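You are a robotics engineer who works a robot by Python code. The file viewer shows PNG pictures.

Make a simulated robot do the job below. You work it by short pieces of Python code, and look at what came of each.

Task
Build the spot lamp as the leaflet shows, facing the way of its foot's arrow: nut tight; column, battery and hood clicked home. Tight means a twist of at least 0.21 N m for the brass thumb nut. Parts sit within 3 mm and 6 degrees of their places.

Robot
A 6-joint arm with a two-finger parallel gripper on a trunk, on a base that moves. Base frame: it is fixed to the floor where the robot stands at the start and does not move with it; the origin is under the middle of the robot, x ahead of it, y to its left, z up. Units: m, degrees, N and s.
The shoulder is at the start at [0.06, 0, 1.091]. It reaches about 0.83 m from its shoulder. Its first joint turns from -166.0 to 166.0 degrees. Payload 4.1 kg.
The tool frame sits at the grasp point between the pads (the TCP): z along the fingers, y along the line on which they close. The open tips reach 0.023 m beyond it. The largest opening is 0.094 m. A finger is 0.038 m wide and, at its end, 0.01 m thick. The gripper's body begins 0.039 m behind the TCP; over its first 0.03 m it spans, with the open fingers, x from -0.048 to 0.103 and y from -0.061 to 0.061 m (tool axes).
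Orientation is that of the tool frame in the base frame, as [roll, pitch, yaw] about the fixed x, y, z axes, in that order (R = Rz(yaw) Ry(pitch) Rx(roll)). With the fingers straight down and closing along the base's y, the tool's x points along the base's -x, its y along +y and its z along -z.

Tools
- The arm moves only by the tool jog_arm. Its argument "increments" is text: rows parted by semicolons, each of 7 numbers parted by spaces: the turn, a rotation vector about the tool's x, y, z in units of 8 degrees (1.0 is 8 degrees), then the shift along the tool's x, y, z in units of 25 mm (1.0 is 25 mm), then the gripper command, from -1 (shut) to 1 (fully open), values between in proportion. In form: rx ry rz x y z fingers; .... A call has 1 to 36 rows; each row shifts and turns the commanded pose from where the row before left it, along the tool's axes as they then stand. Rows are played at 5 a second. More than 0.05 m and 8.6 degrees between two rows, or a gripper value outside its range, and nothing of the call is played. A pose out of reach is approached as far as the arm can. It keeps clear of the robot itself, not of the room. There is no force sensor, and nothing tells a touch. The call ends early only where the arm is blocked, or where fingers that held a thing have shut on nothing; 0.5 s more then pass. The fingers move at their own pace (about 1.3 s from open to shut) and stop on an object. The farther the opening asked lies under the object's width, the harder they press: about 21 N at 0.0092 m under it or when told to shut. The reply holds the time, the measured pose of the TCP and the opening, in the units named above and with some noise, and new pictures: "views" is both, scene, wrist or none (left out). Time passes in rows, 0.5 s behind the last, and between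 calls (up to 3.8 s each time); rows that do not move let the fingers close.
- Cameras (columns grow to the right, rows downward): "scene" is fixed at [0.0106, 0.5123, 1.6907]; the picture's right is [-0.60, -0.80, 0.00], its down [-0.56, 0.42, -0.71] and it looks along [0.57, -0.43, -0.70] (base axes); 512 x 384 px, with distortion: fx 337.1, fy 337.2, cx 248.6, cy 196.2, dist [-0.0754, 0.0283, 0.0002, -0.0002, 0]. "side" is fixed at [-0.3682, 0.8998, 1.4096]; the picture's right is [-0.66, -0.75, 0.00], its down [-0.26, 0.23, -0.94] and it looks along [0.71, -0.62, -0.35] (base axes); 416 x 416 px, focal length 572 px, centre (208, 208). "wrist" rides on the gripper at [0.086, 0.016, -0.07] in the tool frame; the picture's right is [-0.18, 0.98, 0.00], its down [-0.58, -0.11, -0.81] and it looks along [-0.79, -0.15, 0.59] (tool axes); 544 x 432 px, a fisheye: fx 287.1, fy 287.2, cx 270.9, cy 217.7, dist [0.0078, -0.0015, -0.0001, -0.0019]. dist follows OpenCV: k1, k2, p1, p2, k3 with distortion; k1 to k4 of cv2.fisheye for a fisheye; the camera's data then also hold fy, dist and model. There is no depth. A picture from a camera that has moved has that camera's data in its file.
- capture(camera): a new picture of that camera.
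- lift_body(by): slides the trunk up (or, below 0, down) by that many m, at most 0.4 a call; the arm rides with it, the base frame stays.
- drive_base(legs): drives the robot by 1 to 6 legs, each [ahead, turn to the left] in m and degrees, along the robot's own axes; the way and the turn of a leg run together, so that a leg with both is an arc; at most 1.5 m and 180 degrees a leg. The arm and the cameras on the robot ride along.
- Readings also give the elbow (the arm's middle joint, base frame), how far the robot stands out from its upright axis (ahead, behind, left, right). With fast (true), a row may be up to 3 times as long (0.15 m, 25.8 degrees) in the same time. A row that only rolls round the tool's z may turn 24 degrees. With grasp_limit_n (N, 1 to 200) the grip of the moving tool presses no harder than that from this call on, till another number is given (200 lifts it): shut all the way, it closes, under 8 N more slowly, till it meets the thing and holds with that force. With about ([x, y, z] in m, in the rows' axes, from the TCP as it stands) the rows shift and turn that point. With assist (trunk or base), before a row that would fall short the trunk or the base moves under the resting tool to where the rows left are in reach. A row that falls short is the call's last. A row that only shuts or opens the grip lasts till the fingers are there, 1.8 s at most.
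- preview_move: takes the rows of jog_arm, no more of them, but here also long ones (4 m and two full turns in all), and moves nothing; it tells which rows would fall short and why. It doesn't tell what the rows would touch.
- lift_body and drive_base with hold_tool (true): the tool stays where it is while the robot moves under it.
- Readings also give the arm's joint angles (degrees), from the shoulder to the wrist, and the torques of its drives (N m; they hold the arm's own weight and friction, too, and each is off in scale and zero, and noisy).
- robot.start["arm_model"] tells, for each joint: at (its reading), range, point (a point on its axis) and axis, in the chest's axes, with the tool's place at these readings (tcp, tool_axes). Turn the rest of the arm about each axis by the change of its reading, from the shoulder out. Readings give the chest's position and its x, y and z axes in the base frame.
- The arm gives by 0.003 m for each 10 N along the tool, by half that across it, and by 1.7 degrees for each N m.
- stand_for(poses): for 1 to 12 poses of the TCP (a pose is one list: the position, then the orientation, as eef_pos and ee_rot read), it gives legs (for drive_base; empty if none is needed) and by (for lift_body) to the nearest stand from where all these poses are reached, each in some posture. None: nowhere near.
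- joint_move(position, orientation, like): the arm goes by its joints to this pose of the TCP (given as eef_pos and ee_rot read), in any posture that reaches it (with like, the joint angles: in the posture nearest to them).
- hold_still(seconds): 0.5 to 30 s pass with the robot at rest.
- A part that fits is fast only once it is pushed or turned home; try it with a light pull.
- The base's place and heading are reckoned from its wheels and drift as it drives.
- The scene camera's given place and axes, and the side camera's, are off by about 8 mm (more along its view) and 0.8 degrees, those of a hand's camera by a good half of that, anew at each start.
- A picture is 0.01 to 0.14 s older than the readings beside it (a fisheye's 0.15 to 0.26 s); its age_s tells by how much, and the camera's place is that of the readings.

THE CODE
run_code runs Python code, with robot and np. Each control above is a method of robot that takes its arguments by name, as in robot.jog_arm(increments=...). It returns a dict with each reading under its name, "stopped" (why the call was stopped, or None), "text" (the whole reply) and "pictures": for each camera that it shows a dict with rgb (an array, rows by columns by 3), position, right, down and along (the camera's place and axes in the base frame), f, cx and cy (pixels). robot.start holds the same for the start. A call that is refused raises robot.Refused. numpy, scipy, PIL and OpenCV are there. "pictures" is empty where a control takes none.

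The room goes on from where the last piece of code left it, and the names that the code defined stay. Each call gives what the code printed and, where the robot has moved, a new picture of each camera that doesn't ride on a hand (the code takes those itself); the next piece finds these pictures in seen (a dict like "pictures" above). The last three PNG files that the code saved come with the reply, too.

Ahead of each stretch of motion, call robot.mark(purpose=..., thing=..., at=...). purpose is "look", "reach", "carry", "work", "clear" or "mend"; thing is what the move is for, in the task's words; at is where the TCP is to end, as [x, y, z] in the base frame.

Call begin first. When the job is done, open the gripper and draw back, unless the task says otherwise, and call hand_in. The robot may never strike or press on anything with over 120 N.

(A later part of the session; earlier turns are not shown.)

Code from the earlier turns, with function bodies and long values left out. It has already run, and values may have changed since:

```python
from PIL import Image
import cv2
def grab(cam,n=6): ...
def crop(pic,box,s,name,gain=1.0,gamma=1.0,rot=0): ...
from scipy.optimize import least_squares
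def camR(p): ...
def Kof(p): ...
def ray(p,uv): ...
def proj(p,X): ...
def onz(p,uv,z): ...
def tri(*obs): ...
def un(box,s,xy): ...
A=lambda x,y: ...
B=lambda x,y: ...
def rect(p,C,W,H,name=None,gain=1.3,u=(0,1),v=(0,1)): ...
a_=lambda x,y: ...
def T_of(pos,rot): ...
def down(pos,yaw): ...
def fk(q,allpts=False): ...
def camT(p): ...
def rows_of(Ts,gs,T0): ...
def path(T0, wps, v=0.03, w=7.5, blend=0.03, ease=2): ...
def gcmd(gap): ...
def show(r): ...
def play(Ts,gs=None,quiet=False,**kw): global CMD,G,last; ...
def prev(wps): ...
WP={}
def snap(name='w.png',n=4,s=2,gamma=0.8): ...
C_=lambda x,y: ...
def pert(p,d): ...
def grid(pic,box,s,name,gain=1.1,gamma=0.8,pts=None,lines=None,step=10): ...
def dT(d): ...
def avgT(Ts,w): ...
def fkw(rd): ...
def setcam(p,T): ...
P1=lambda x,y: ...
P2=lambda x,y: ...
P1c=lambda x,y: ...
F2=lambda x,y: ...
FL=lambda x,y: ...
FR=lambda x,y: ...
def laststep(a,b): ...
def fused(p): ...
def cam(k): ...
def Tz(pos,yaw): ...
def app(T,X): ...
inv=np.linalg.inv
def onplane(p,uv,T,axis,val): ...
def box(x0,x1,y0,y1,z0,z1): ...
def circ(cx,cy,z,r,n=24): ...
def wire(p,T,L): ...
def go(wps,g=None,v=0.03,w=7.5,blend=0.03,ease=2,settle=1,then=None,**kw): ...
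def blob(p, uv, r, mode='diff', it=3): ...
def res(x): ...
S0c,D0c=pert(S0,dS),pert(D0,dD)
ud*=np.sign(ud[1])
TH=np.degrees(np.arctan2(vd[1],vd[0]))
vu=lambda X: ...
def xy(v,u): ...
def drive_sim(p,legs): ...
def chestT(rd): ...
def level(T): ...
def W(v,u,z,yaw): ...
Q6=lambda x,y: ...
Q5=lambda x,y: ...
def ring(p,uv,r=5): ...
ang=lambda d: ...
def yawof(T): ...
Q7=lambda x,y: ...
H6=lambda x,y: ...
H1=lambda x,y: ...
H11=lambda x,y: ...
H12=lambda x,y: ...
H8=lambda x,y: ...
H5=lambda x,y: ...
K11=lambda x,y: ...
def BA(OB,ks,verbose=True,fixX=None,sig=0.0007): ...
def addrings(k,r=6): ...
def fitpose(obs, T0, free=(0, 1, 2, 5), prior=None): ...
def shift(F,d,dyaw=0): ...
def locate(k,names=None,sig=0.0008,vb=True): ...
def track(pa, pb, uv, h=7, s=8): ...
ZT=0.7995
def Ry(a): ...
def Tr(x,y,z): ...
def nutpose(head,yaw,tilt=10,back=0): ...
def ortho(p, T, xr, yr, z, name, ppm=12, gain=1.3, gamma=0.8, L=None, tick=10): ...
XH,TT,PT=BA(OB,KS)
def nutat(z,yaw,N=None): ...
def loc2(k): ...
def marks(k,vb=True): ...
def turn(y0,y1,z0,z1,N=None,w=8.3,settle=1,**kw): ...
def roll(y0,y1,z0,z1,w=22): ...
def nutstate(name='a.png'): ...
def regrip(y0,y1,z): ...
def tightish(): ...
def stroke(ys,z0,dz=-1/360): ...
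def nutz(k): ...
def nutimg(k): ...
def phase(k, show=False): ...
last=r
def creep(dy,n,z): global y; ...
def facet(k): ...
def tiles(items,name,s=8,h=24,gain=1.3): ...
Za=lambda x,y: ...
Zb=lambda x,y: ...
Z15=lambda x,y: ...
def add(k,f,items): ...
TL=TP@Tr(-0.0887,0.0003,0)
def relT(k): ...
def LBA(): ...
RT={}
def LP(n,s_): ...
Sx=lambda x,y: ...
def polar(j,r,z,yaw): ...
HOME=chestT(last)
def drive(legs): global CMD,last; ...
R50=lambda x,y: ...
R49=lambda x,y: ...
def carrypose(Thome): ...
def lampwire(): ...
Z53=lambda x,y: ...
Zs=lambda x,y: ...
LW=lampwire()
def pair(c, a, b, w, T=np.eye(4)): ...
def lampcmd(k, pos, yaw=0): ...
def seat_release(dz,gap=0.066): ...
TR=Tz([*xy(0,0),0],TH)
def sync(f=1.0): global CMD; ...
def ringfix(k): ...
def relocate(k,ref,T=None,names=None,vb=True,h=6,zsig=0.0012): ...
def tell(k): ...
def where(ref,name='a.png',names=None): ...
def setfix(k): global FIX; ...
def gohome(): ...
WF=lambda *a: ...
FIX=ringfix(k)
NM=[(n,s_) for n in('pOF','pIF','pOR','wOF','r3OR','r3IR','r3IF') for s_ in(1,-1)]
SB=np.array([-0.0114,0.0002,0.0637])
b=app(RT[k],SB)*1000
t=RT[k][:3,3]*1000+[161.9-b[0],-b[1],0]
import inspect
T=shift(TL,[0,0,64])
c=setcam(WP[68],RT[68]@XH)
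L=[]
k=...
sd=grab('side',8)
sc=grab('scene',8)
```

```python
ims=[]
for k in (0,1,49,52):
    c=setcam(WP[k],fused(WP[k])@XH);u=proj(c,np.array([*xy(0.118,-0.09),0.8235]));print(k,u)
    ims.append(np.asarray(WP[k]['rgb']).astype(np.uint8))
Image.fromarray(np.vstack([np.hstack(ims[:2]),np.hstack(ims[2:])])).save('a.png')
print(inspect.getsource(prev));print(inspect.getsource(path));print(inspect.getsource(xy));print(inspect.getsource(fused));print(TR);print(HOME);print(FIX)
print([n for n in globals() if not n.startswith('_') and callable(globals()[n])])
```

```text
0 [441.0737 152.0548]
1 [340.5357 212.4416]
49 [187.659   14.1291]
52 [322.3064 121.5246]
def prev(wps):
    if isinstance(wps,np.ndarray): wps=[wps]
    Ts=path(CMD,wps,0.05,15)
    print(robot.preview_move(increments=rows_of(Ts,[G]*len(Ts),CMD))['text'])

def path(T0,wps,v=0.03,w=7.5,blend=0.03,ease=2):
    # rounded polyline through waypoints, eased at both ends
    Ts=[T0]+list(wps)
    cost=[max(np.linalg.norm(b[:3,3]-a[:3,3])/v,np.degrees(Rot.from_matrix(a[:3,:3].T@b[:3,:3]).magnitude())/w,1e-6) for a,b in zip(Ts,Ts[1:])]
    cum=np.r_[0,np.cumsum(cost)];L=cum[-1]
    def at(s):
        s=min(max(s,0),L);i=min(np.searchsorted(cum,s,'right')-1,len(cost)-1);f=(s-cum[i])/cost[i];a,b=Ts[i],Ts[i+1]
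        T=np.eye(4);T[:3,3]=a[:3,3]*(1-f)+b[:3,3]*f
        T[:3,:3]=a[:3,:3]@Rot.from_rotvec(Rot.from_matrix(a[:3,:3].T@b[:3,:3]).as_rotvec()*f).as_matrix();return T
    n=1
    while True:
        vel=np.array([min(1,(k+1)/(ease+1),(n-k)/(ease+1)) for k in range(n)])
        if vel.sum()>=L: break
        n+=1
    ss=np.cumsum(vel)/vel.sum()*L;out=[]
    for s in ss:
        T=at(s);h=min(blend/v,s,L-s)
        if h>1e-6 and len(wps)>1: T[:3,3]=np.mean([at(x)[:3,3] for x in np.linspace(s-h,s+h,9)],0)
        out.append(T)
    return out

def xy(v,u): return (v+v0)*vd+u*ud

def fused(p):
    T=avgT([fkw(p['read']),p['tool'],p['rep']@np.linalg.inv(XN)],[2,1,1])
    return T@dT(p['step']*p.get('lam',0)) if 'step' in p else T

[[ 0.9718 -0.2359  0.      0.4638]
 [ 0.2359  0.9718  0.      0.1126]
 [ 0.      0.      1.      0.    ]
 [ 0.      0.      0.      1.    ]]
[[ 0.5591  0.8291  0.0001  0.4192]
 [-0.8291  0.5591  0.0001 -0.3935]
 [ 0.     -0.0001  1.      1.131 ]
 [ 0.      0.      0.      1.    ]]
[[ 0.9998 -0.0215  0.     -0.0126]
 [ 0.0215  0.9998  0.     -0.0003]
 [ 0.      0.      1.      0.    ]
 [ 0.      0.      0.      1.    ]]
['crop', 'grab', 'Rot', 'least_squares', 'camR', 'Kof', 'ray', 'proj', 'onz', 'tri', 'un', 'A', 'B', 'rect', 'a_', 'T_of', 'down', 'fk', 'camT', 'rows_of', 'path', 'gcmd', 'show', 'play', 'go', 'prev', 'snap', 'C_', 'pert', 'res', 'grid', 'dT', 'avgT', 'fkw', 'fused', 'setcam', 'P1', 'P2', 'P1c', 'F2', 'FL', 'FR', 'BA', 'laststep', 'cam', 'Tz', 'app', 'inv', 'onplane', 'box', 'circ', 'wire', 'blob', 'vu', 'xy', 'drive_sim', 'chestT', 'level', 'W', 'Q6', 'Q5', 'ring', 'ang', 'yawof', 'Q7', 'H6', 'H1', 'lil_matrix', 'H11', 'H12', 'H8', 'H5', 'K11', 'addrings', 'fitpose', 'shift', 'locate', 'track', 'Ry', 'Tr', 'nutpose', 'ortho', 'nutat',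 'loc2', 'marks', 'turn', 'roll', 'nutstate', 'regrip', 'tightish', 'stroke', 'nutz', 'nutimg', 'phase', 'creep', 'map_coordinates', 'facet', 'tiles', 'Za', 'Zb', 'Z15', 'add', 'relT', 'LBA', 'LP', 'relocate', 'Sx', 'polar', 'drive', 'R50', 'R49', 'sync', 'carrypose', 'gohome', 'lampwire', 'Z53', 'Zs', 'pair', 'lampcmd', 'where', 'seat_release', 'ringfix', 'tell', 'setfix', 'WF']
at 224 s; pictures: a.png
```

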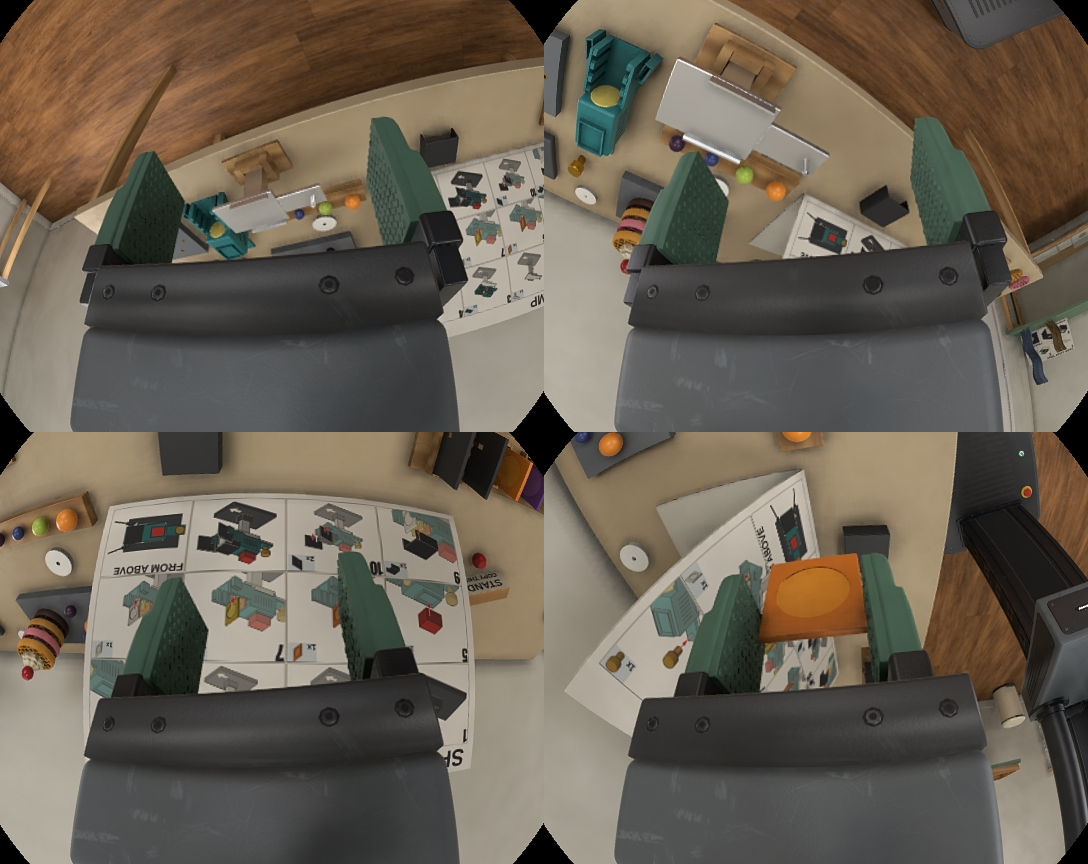

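```python
def zoom(p,box,s,gain=1.6,gamma=0.7):
    a=np.clip(np.asarray(p['rgb'],float)*gain/255,0,1)**gamma*255;x0,y0,x1,y1=box
    return np.ascontiguousarray(np.clip(cv2.resize(a[y0:y1,x0:x1].astype(np.float32),None,fx=s,fy=s,interpolation=cv2.INTER_CUBIC),0,255).astype(np.uint8))
a=np.hstack([zoom(WP[0],(410,120,470,180),9,2.2),zoom(WP[1],(310,175,370,235),9,2.2)]);b=np.hstack([zoom(sd,(190,236,235,281),12,2.2),zoom(sc,(228,205,273,250),12,2.2)])
Image.fromarray(np.vstack([a,b])).save('a.png')
Image.fromarray(zoom(WP[49],(95,55,290,160),6,1.5)[::-1,::-1]).save('b.png')
Image.fromarray(zoom(WP[49],(280,55,475,160),6,1.5)[::-1,::-1]).save('c.png')
```

```text
at 224 s; pictures: a.png, b.png, c.png
```

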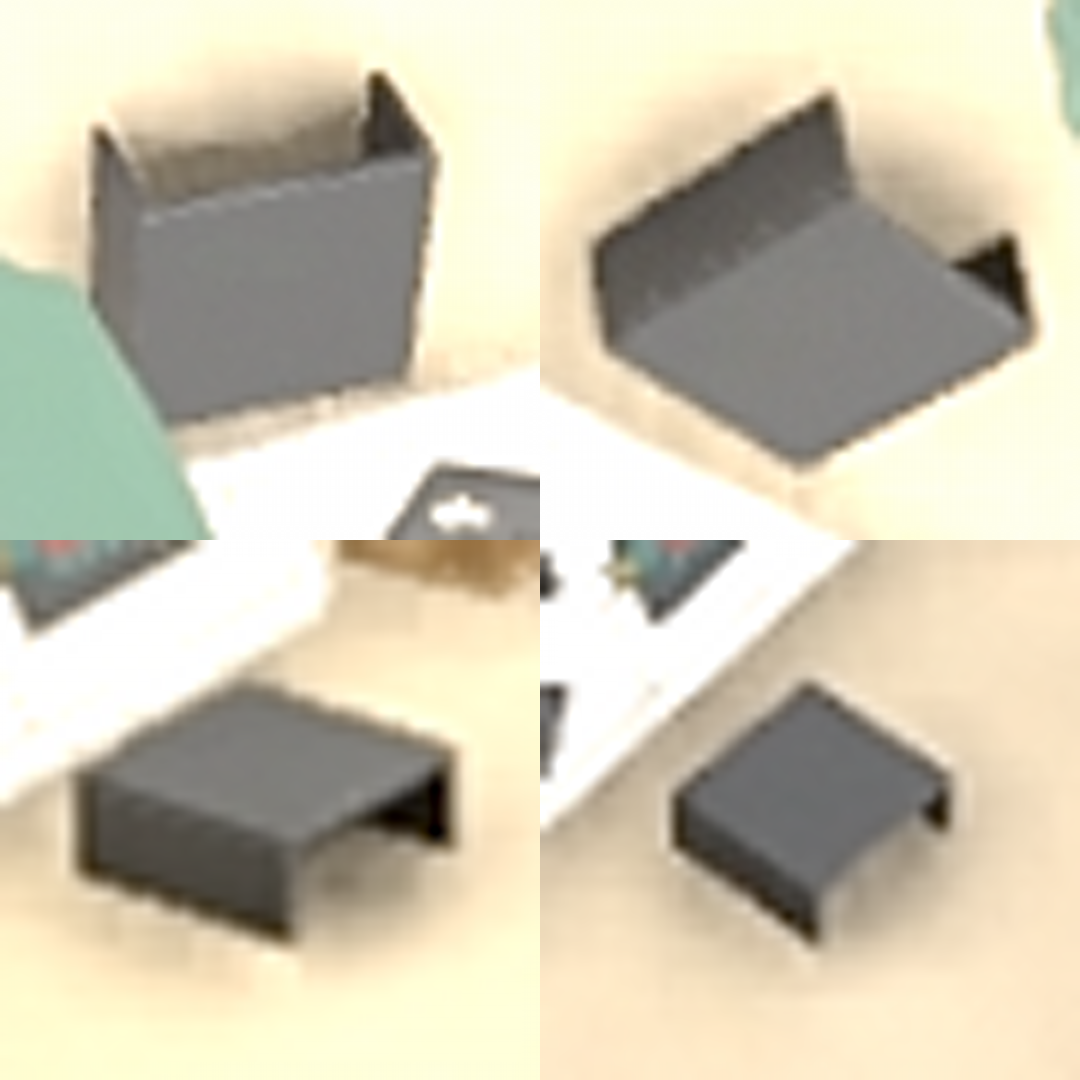

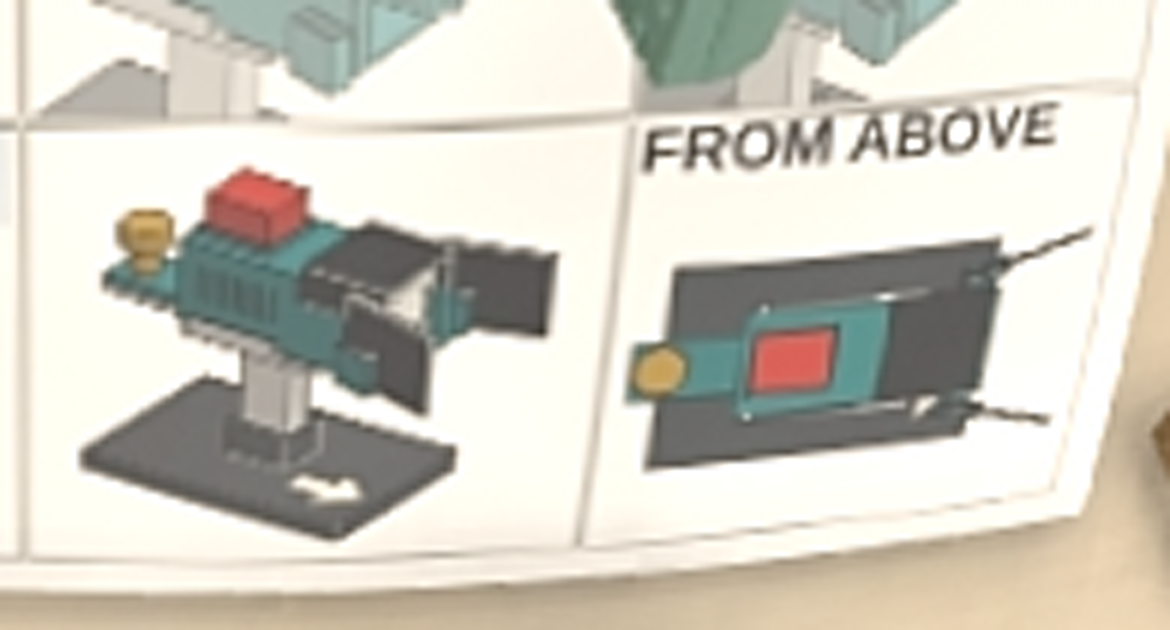

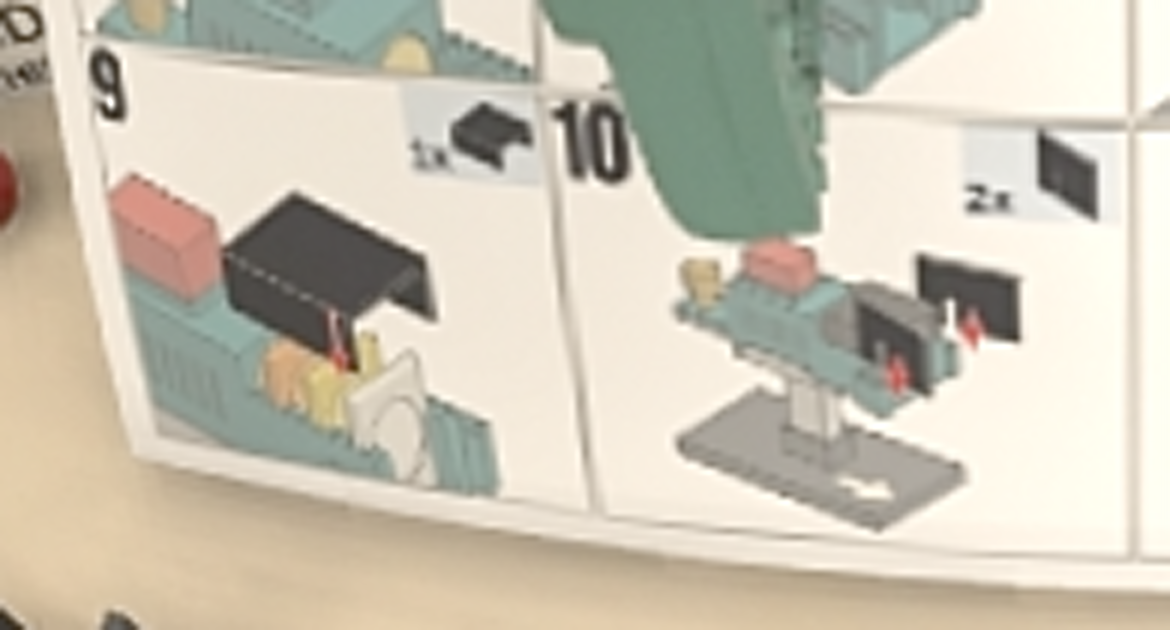

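```python
def Zm(x0,y0,s,ox=0,oy=0): return lambda x,y:np.array([(x-ox+0.5)/s-0.5+x0,(y-oy+0.5)/s-0.5+y0])
z0=Zm(410,120,9);z1=Zm(310,175,9,540);zd=Zm(190,236,12,0,540);zs=Zm(228,205,12,540,540)
HO=[(cam(0),(-1,-1,1),z0(145,215)),(cam(0),(-1,1,1),z0(437,148)),(cam(0),(1,1,1),z0(410,378)),(cam(0),(-1,-1,0),z0(93,125)),(cam(0),(-1,1,0),z0(383,68)),
(cam(1),(-1,-1,1),z1(858,195)),(cam(1),(-1,1,1),z1(1038,335)),(cam(1),(1,1,1),z1(800,470)),(cam(1),(1,-1,1),z1(608,345)),(cam(1),(-1,-1,0),z1(832,90)),(cam(1),(1,-1,0),z1(590,245)),(cam(1),(-1,1,0),z1(1015,230)),
(D0c,(-1,1,1),zd(295,845)),(D0c,(-1,-1,1),zd(455,750)),(D0c,(1,-1,1),zd(245,682)),(D0c,(1,1,1),zd(75,770)),(D0c,(-1,1,0),zd(295,945)),(D0c,(-1,-1,0),zd(455,845)),(D0c,(1,1,0),zd(78,870)),
(S0c,(-1,1,1),zs(820,895)),(S0c,(-1,-1,1),zs(952,780)),(S0c,(1,-1,1),zs(808,680)),(S0c,(1,1,1),zs(672,795))]
gi=[0]*5+[1]*7+[2]*7+[3]*4
def hres(x):
    T=TR@Tz([x[0],x[1],ZT],x[2])
    return np.r_[np.concatenate([proj(c,app(T,np.array([s[0]*x[3]/2,s[1]*x[4]/2,s[2]*x[5]])))-u+x[6+2*g:8+2*g] for (c,s,u),g in zip(HO,gi)]),x[6:]*0.5]
s=least_squares(hres,[0.118,-0.09,0,0.058,0.06,0.022]+[0]*8,x_scale=[.001,.001,1,.001,.001,.001]+[1]*8);print(s.x,np.round(s.fun,1));HP=s.x
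C=chestT(last);print('chest vu',vu(C[:3,3]),vu((FIX@C)[:3,3]))
for d in (0.2,0.25,0.29,0.33,0.38):
    C2=FIX@C@Tr(-d,0,0);P=app(inv(C2),np.array([*xy(HP[0],HP[1]),0.82]));Pc=app(inv(C2)@W(HP[0],HP[1],0.825,-166+HP[2]),np.array([[0.103,0.061,-0.05],[0.103,-0.061,-0.05],[0.13,0.016,-0.07]]))
    print(d,P,np.degrees(np.arctan2(P[1],P[0]-0.06)),np.round(Pc,3).tolist())
print(robot.start['arm_model'])
```

```text
[ 0.1168 -0.0876 -2.9061  0.0555  0.0566  0.0235  0.7096  0.6737  0.1148  0.8965  0.8164 -1.14    0.6254 -0.3926] [ 0.1 -0.4 -0.2  0.4 -0.4 -0.2  0.6  0.  -0.3  0.  -0.5 -0.1  0.4 -0.2  0.2 -0.2 -0.4  0.4 -0.1 -0.1  0.2 -0.1  0.1  0.2 -0.4 -0.3  0.4 -0.3  0.
 -0.3 -0.1  0.  -0.3  0.3  0.3  0.4 -0.2  0.4 -0.   0.1 -0.  -0.1 -0.2  0.2  0.1 -0.1  0.4  0.3  0.1  0.4  0.4 -0.6  0.3 -0.2]
chest vu [-0.1615 -0.492   1.1307] [-0.1633 -0.4824  1.1307]
0.2 [-0.0717  0.4006 -0.3106] 108.1955670382652 [[-0.168, 0.33, -0.256], [-0.056, 0.282, -0.256], [-0.137, 0.287, -0.236]]
0.25 [-0.0217  0.4006 -0.3106] 101.52392034254527 [[-0.118, 0.33, -0.256], [-0.006, 0.282, -0.256], [-0.087, 0.287, -0.236]]
0.29 [ 0.0183  0.4006 -0.3106] 95.93961306471674 [[-0.078, 0.33, -0.256], [0.034, 0.282, -0.256], [-0.047, 0.287, -0.236]]
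0.33 [ 0.0583  0.4006 -0.3106] 90.24009152624254 [[-0.038, 0.33, -0.256], [0.074, 0.282, -0.256], [-0.007, 0.287, -0.236]]
0.38 [ 0.1083  0.4006 -0.3106] 83.12220883310528 [[0.012, 0.33, -0.256], [0.124, 0.282, -0.256], [0.043, 0.287, -0.236]]
{'at': [29.8, 6.02, 0.0, 116.57, 0.0, 57.41, -29.8], 'range': [[-164.0, 164.0], [-84.0, 118.0], [0.0, 0.0], [2.0, 147.0], [-164.0, 164.0], [-115.0, 115.0], [-172.0, 172.0]], 'point': [[0.06, 0.0, -0.1608], [0.06, 0.0, 0.0001], [0.0685, -0.0049, 0.0932], [0.1197, -0.0342, 0.3067], [0.2155, -0.089, 0.2792], [0.3829, -0.1849, 0.1558], [0.3829, -0.1849, 0.0858]], 'axis': [[0.0, 0.0, -1.0], [0.4969, 0.8678, 0.0], [0.0, 0.0, 0.0], [0.4969, 0.8678, 0.0], [0.7311, -0.4187, -0.5387], [0.4969, 0.8678, 0.0], [0.0, 0.0, -1.0]], 'slides': [False, False, False, False, False, False, False], 'tcp': [0.3829, -0.1849, -0.0212], 'tool_axes': [[-1.0, -0.0001, 0.0], [-0.0001, 1.0, 0.0], [0.0, 0.0, -1.0]]}
at 224 s; pictures: none, as the robot has not moved
```

```python
hy=-180+TH+HP[2]
T=WF(HP[0],HP[1],0.828,hy);robot.mark(purpose='reach',thing='hood',at=T[:3,3].tolist())
drive([[-0.27,0]])
wps=[WF(0.14,-0.26,0.985,-140),WF(HP[0],HP[1]-0.012,0.915,hy),WF(HP[0],HP[1],0.875,hy)]
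prev(wps+[T])
```

```text
t 226.2 pos [0.8525, -0.3663, 1.0459] rot [179.7, 0.2, -77.1] gap 0.066 | meas-cmd mm [-0.  -4.  -1.4] deg [ 0.13  0.34 -0.22] stopped None
   q [-42.9, 43.1, 0.0, 72.3, 0.0, 65.0, -117.0] tau [-0.29, -18.06, -0.31, -4.96, 0.07, 0.14, -0.08] chest [0.2786, -0.1802, 1.1302]
base [0.2738, -0.1789, -57.2]
every row is in reach
at 226 s; pictures: scene, side
```

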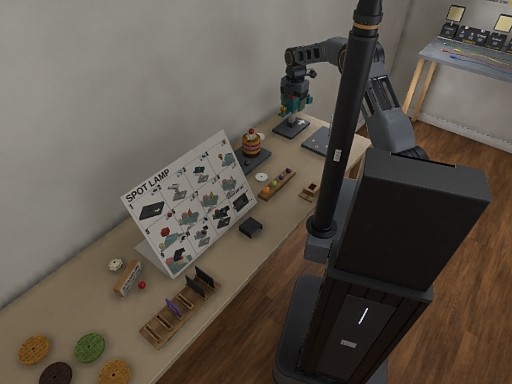

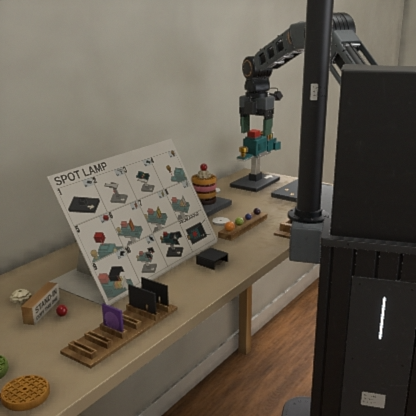

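```python
go(wps,g=gcmd(0.08),v=0.035,settle=2)
p=snap('a.png');k=len(WP)-1
c=setcam(p,FIX@fused(p)@XH);THd=TR@Tz([HP[0],HP[1],ZT],HP[2])
def hoodwire(T,c,L=57,Wd=58,H=24,t=3):
    out=[]
    prof=[(-Wd/2,0),(-Wd/2,H),(Wd/2,H),(Wd/2,0),(Wd/2-t,0),(Wd/2-t,H-t),(-Wd/2+t,H-t),(-Wd/2+t,0),(-Wd/2,0)]
    segs=[((x,*a),(x,*b)) for x in(-L/2,L/2) for a,b in zip(prof,prof[1:])]+[((-L/2,*a),(L/2,*a)) for a in prof[:4]]
    return [proj(c,app(T,np.linspace(a,b,6)/1000)) for a,b in segs]
grid(p,(170,60,370,260),5,'b.png',gain=1.5,lines=hoodwire(THd,c))
```

```text
t 230.3 pos [0.6103, 0.0403, 0.8739] rot [-180.0, -0.3, -170.9] gap 0.0801 | meas-cmd mm [-1.3 -1.8 -1.1] deg [-0.05  0.3  -0.4 ] stopped None
   q [-98.9, 40.7, 0.0, 114.8, 0.2, 24.6, 32.6] tau [-0.38, -14.26, -0.43, -3.17, 0.1, -0.06, 0.02] chest [0.2782, -0.1797, 1.1302]
wrist picture 69 cam in tool [ 0.0853  0.0158 -0.0708]
at 230 s; pictures: scene, side, a.png, b.png
```

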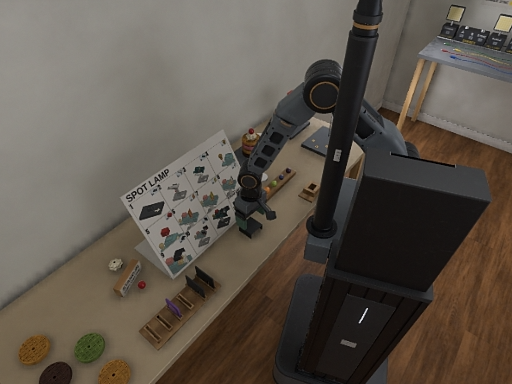

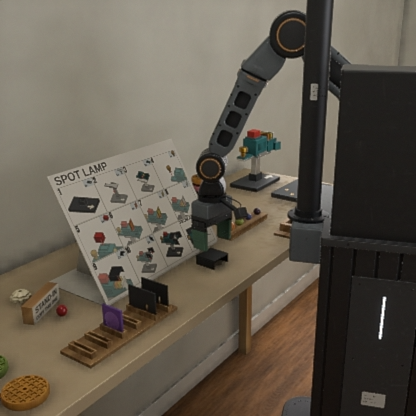

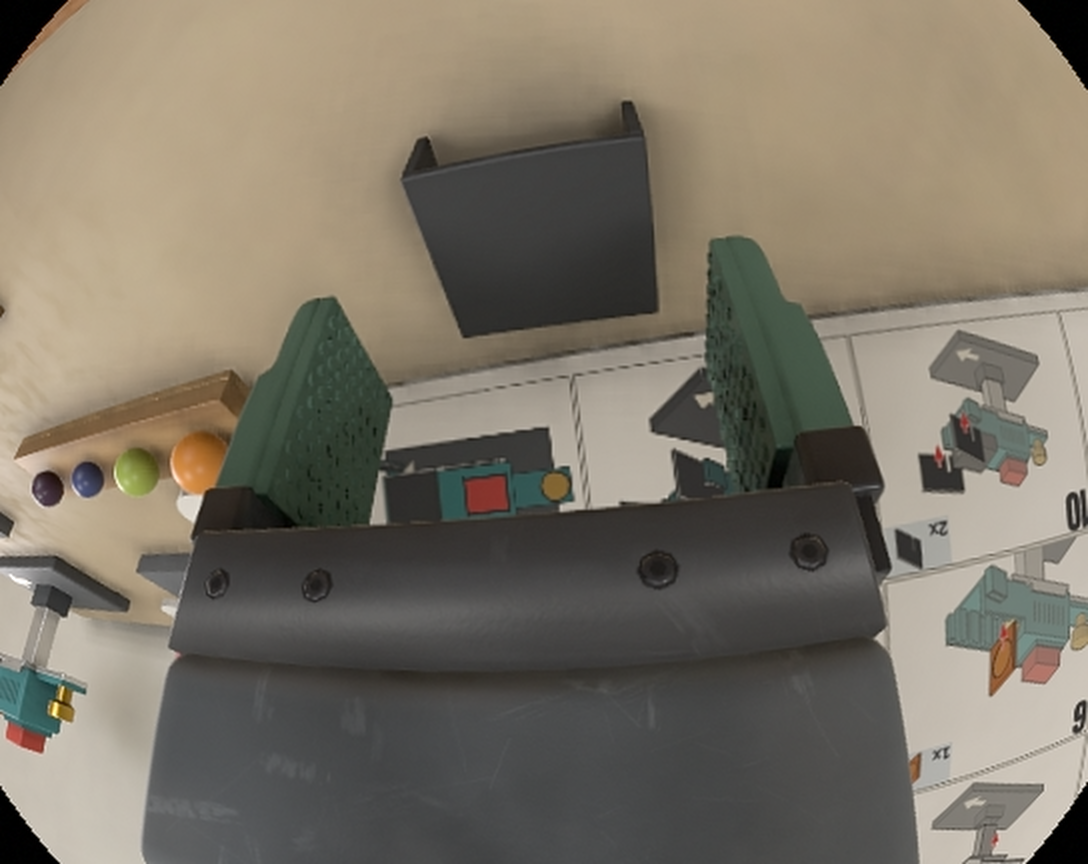

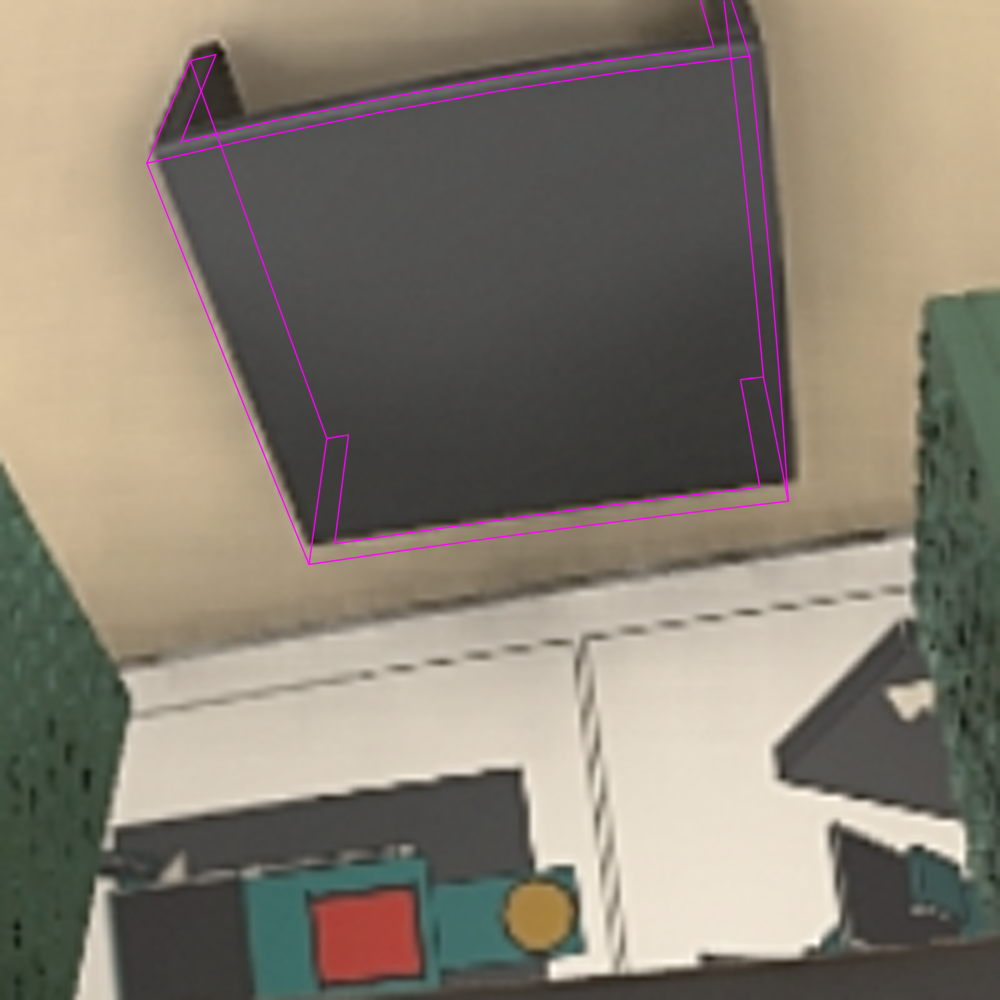

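```python
F=fused(WP[69]);c=setcam(WP[69],F@XH);Fl=level(F)
for nm,uv,z in [('nl',(402,181),0.024),('nr',(645,137),0.024),('fl',(464,338),0.024),('fr',(659,311),0.024),('bnl',(416.5,139.5),0),('bnli',(429,136.5),0),('bnr',(634,101),0),('bnri',(621,101.5),0)]:
    X=onz(c,F2(*uv),ZT+z);print(nm,np.round(app(inv(Fl),X)*1000,1))
grid(WP[69],(190,40,340,110),7,'a.png',gain=2)
grid(WP[69],(185,205,295,270),10,'b.png',gain=1.6)
grid(WP[69],(440,150,544,360),5,'c.png',gain=1.4)
```

```text
nl [ 27.9 -26.1  51.2]
nr [28.7 32.1 51.2]
fl [-26.9 -25.8  51.2]
fr [-26.1  32.4  51.2]
bnl [ 28.4 -26.7  75.2]
bnli [ 28.4 -23.1  75.2]
bnr [28.6 32.5 75.2]
bnri [28.9 29.1 75.2]
at 230 s; pictures: a.png, b.png, c.png
```

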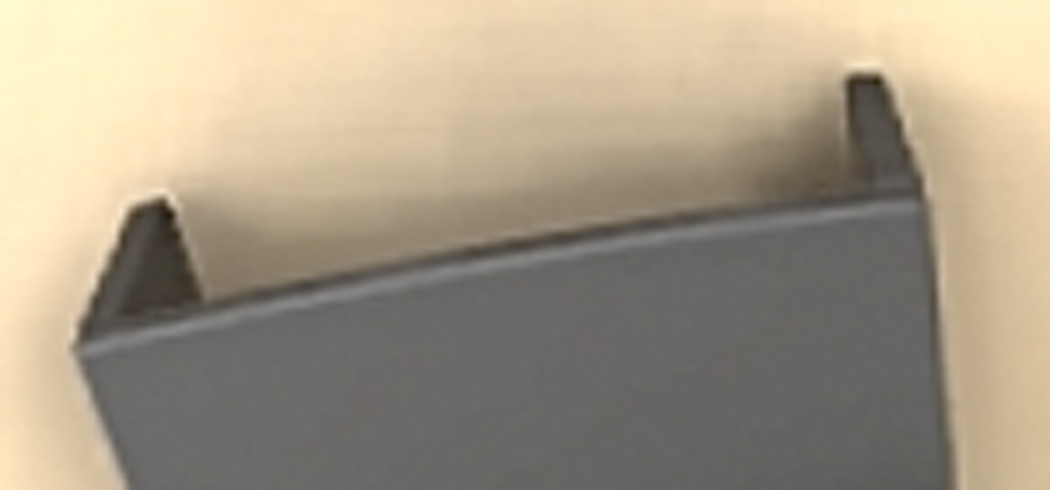

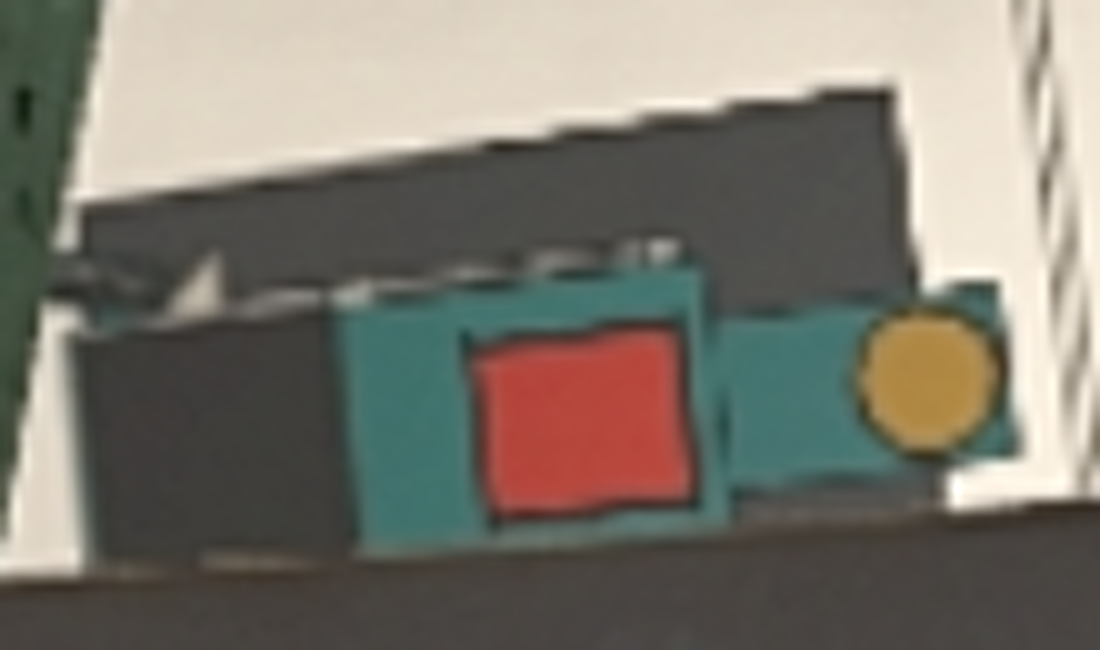

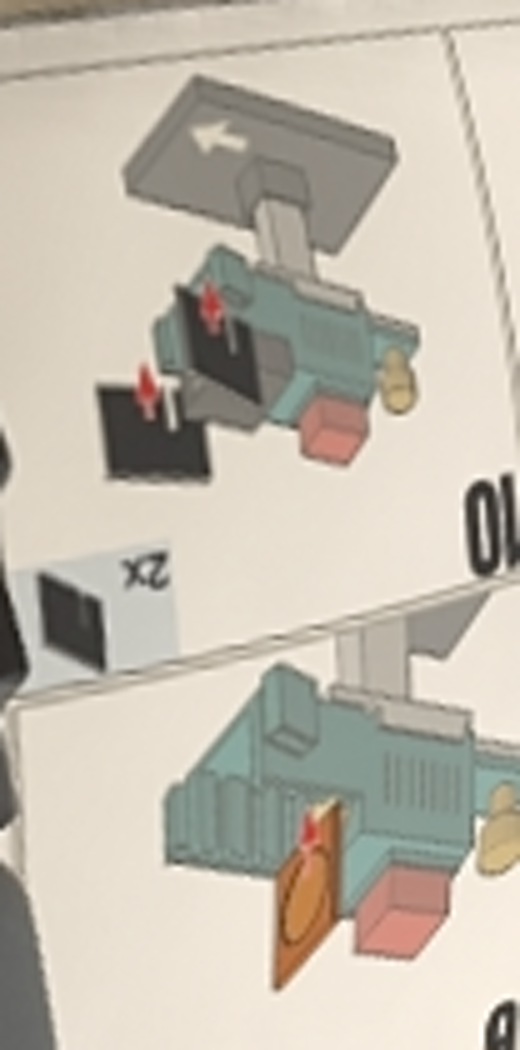

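```python
a0=np.array([*xy(0.19,0),0.80]);a1=np.array([*xy(0.335,0),1.07]);ey=(a1-a0)/np.linalg.norm(a1-a0);ex=-np.r_[ud,0];TLf=np.eye(4);TLf[:3,0]=ex;TLf[:3,1]=ey;TLf[:3,2]=np.cross(ex,ey);TLf[:3,3]=a0
o1=ortho(setcam(WP[69],FIX@fused(WP[69])@XH),TLf,(70,200),(5,85),0,'a.png',ppm=10,gain=1.7)
o2=ortho(cam(49),TLf,(70,200),(5,85),0,'b.png',ppm=10,gain=1.7)
o3=ortho(cam(49),TLf,(-20,100),(0,85),0,'c.png',ppm=10,gain=1.7)
```

```text
at 230 s; pictures: a.png, b.png, c.png
```

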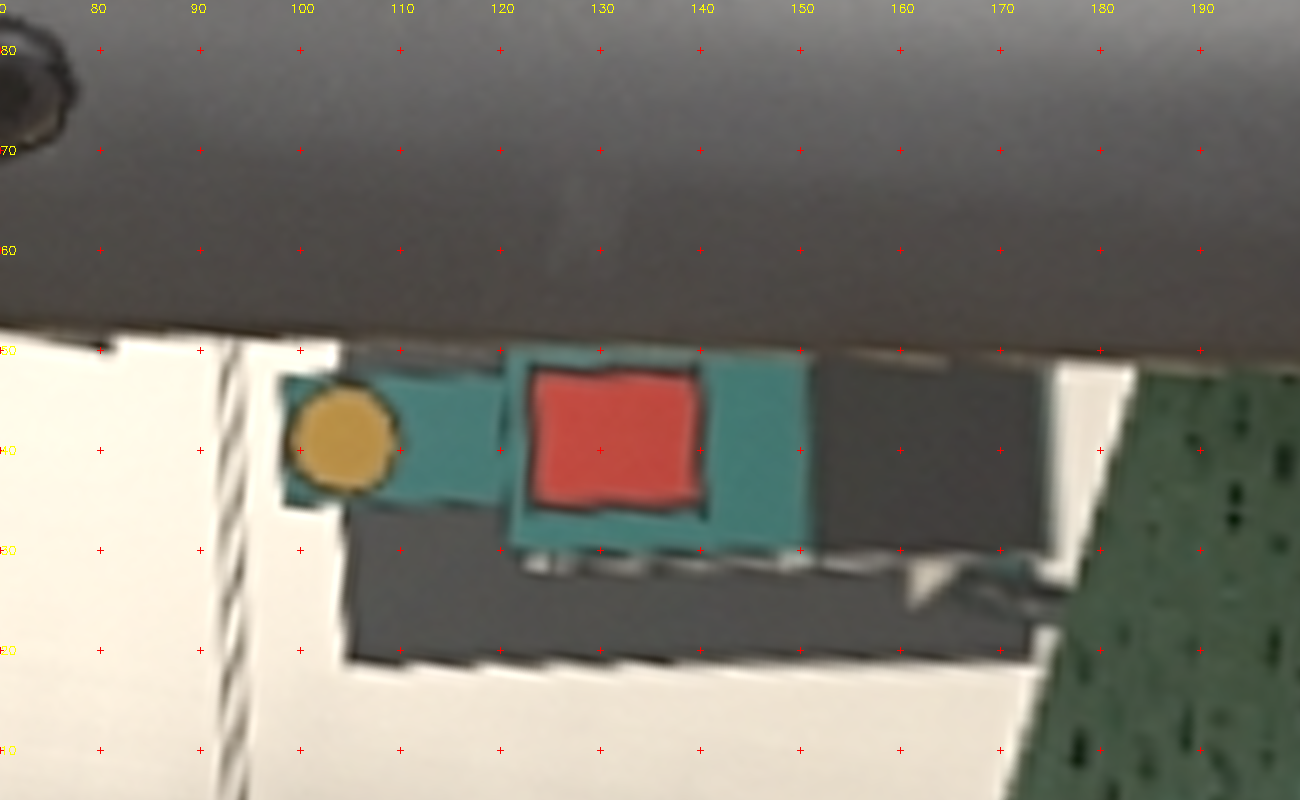

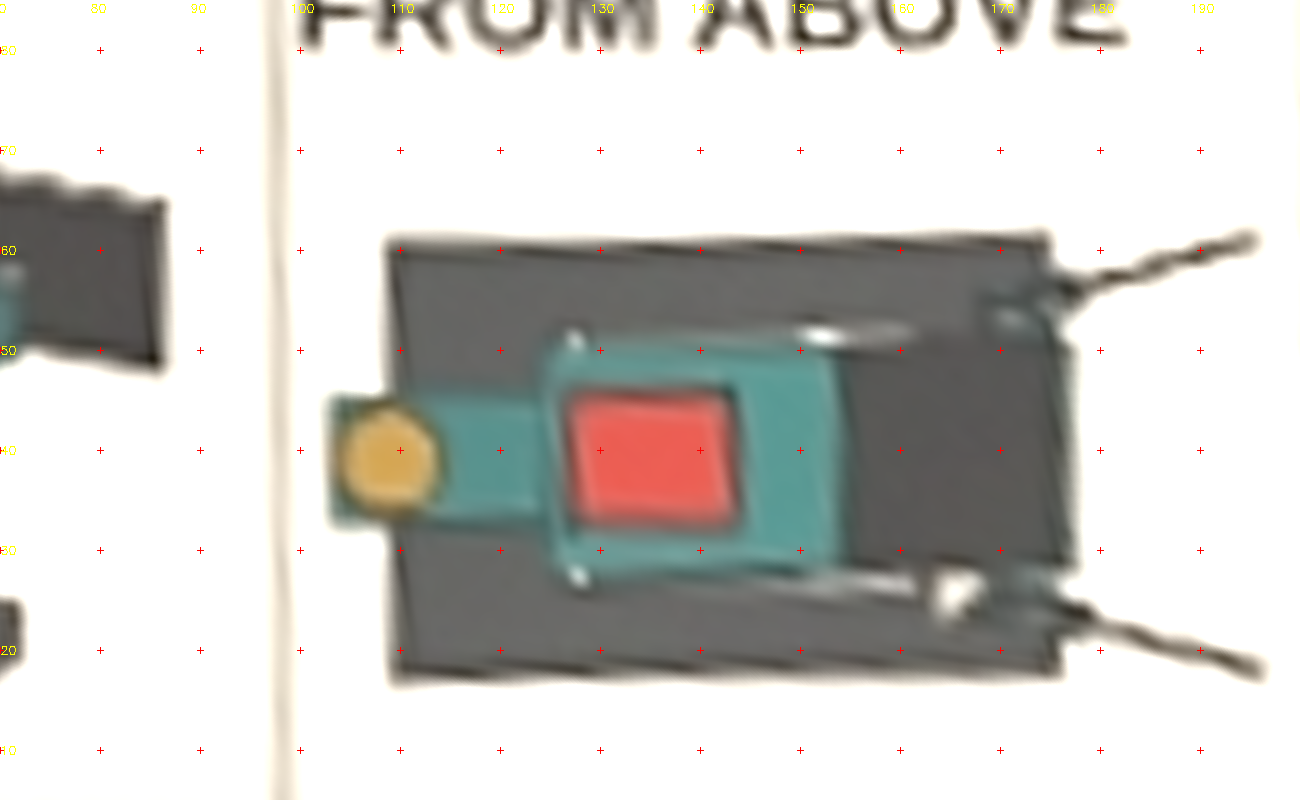

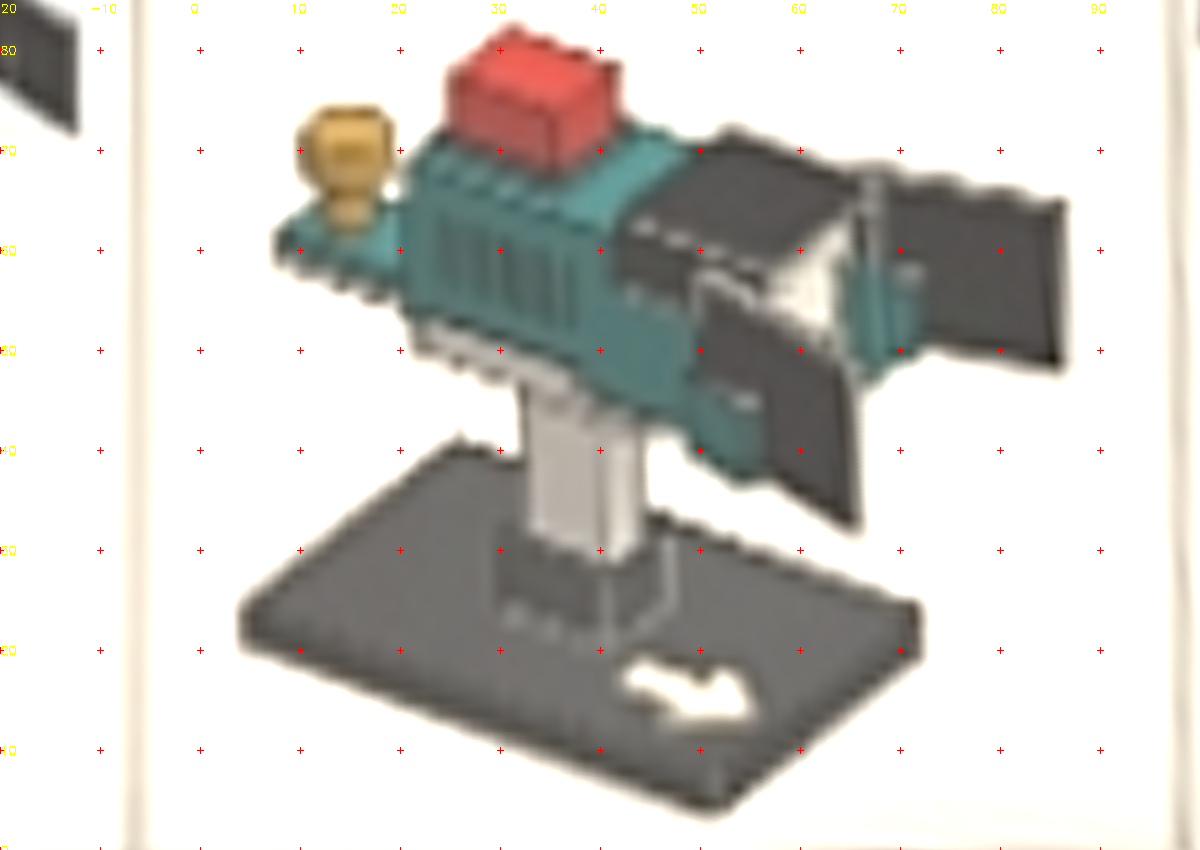

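```python
sync(0.5)
T=shift(Fl,[0.9,3.1,0],0.5);T[2,3]=0.8290
go(T,v=0.02,then=-1)
p=snap('a.png')
```

```text
sync [-0.9 -2.  -0.3]
t 232.9 pos [0.6118, 0.0429, 0.8294] rot [-179.9, -0.3, -170.4] gap 0.0585 | meas-cmd mm [ 2.  -1.1  0.4] deg [-0.15  0.28 -0.02] stopped None
   q [-99.1, 48.5, 0.0, 111.5, 0.3, 20.3, 32.2] tau [-0.03, -15.32, -0.36, -2.5, 0.02, 0.13, 0.05] chest [0.2783, -0.1798, 1.1302]
wrist picture 70 cam in tool [ 0.0855  0.0164 -0.0696]
at 233 s; pictures: scene, side, a.png
```

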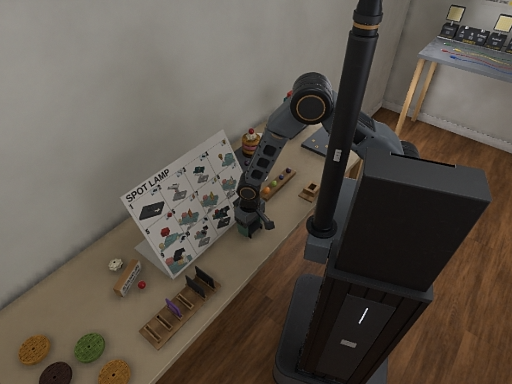

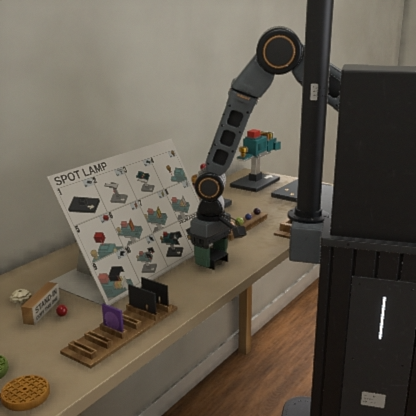

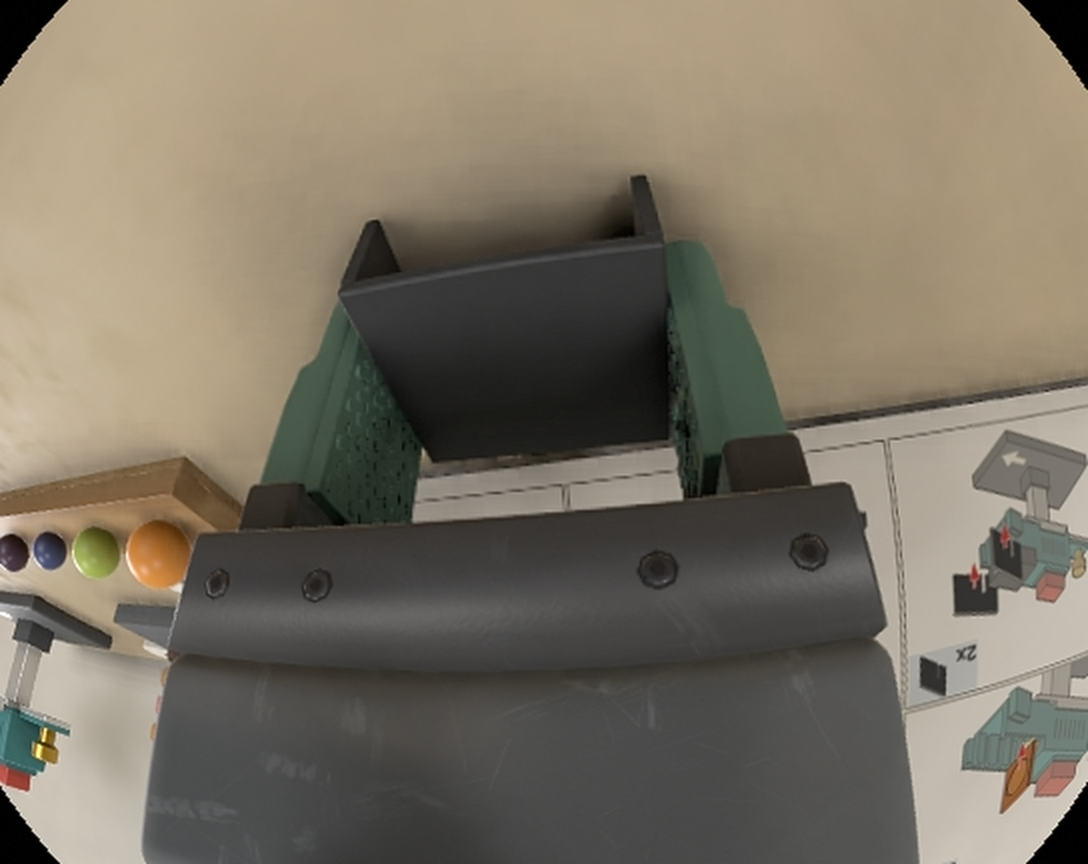

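```python
Tg=TL@down([0.1441,0,0.070],0);robot.mark(purpose='carry',thing='hood',at=(inv(FIX)@Tg)[:3,3].tolist())
Th=TL@down([0.1441,0,0.142],0)
wps=[shift(TR,[0,-5,60]),WF(0.14,-0.26,1.0,-140),carrypose(Th)]
print(vu((FIX@wps[-1])[:3,3]),yawof(wps[-1]))
go(wps,v=0.035,settle=0)
gohome()
p=snap('a.png');k=len(WP)-1
FIX=ringfix(k);relocate(k,59,names=NM);tell(k);setfix(k)
```

```text
[ 0.2654 -0.5054  1.0543] -77.05544972118406
t 237.3 pos [0.8509, -0.3347, 1.0531] rot [179.4, 0.1, -76.8] gap 0.0585 | meas-cmd mm [ 4.4 -0.7 -1.2] deg [-0.04  0.61  0.26] stopped None
   q [-46.0, 41.1, 0.0, 74.3, -0.1, 65.2, -114.1] tau [-0.25, -18.12, -0.61, -4.77, -0.02, -0.04, 0.07] chest [0.2783, -0.1798, 1.1302]
leg 0.26564274979999175 0.07254307153249472
t 239.2 pos [0.9986, -0.5594, 1.0534] rot [179.4, 0.1, -76.9] gap 0.0585 | meas-cmd mm [ 5.3 -1.  -1.3] deg [-0.04  0.61  0.11] stopped None
   q [-46.0, 41.0, 0.0, 74.4, -0.1, 65.2, -114.0] tau [-0.08, -18.08, -0.57, -4.72, -0.02, -0.13, 0.13] chest [0.425, -0.4046, 1.1305]
base [0.4276, -0.4039, -57.1]
wrist picture 71 cam in tool [ 0.0865  0.0158 -0.0716]
rings (np.float32(36.384354), np.float64(0.0), np.float64(-14.0))
relocate 7 pts, median res 0.12 [-6.2 -0.6  2.3] [ 0.03  0.01 -1.26]
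hand in lamp [147.1   7.  138.7] yaw 0.45 z axis [-0.0022 -0.0095 -1.    ]
at 239 s; pictures: scene, side, a.png
```

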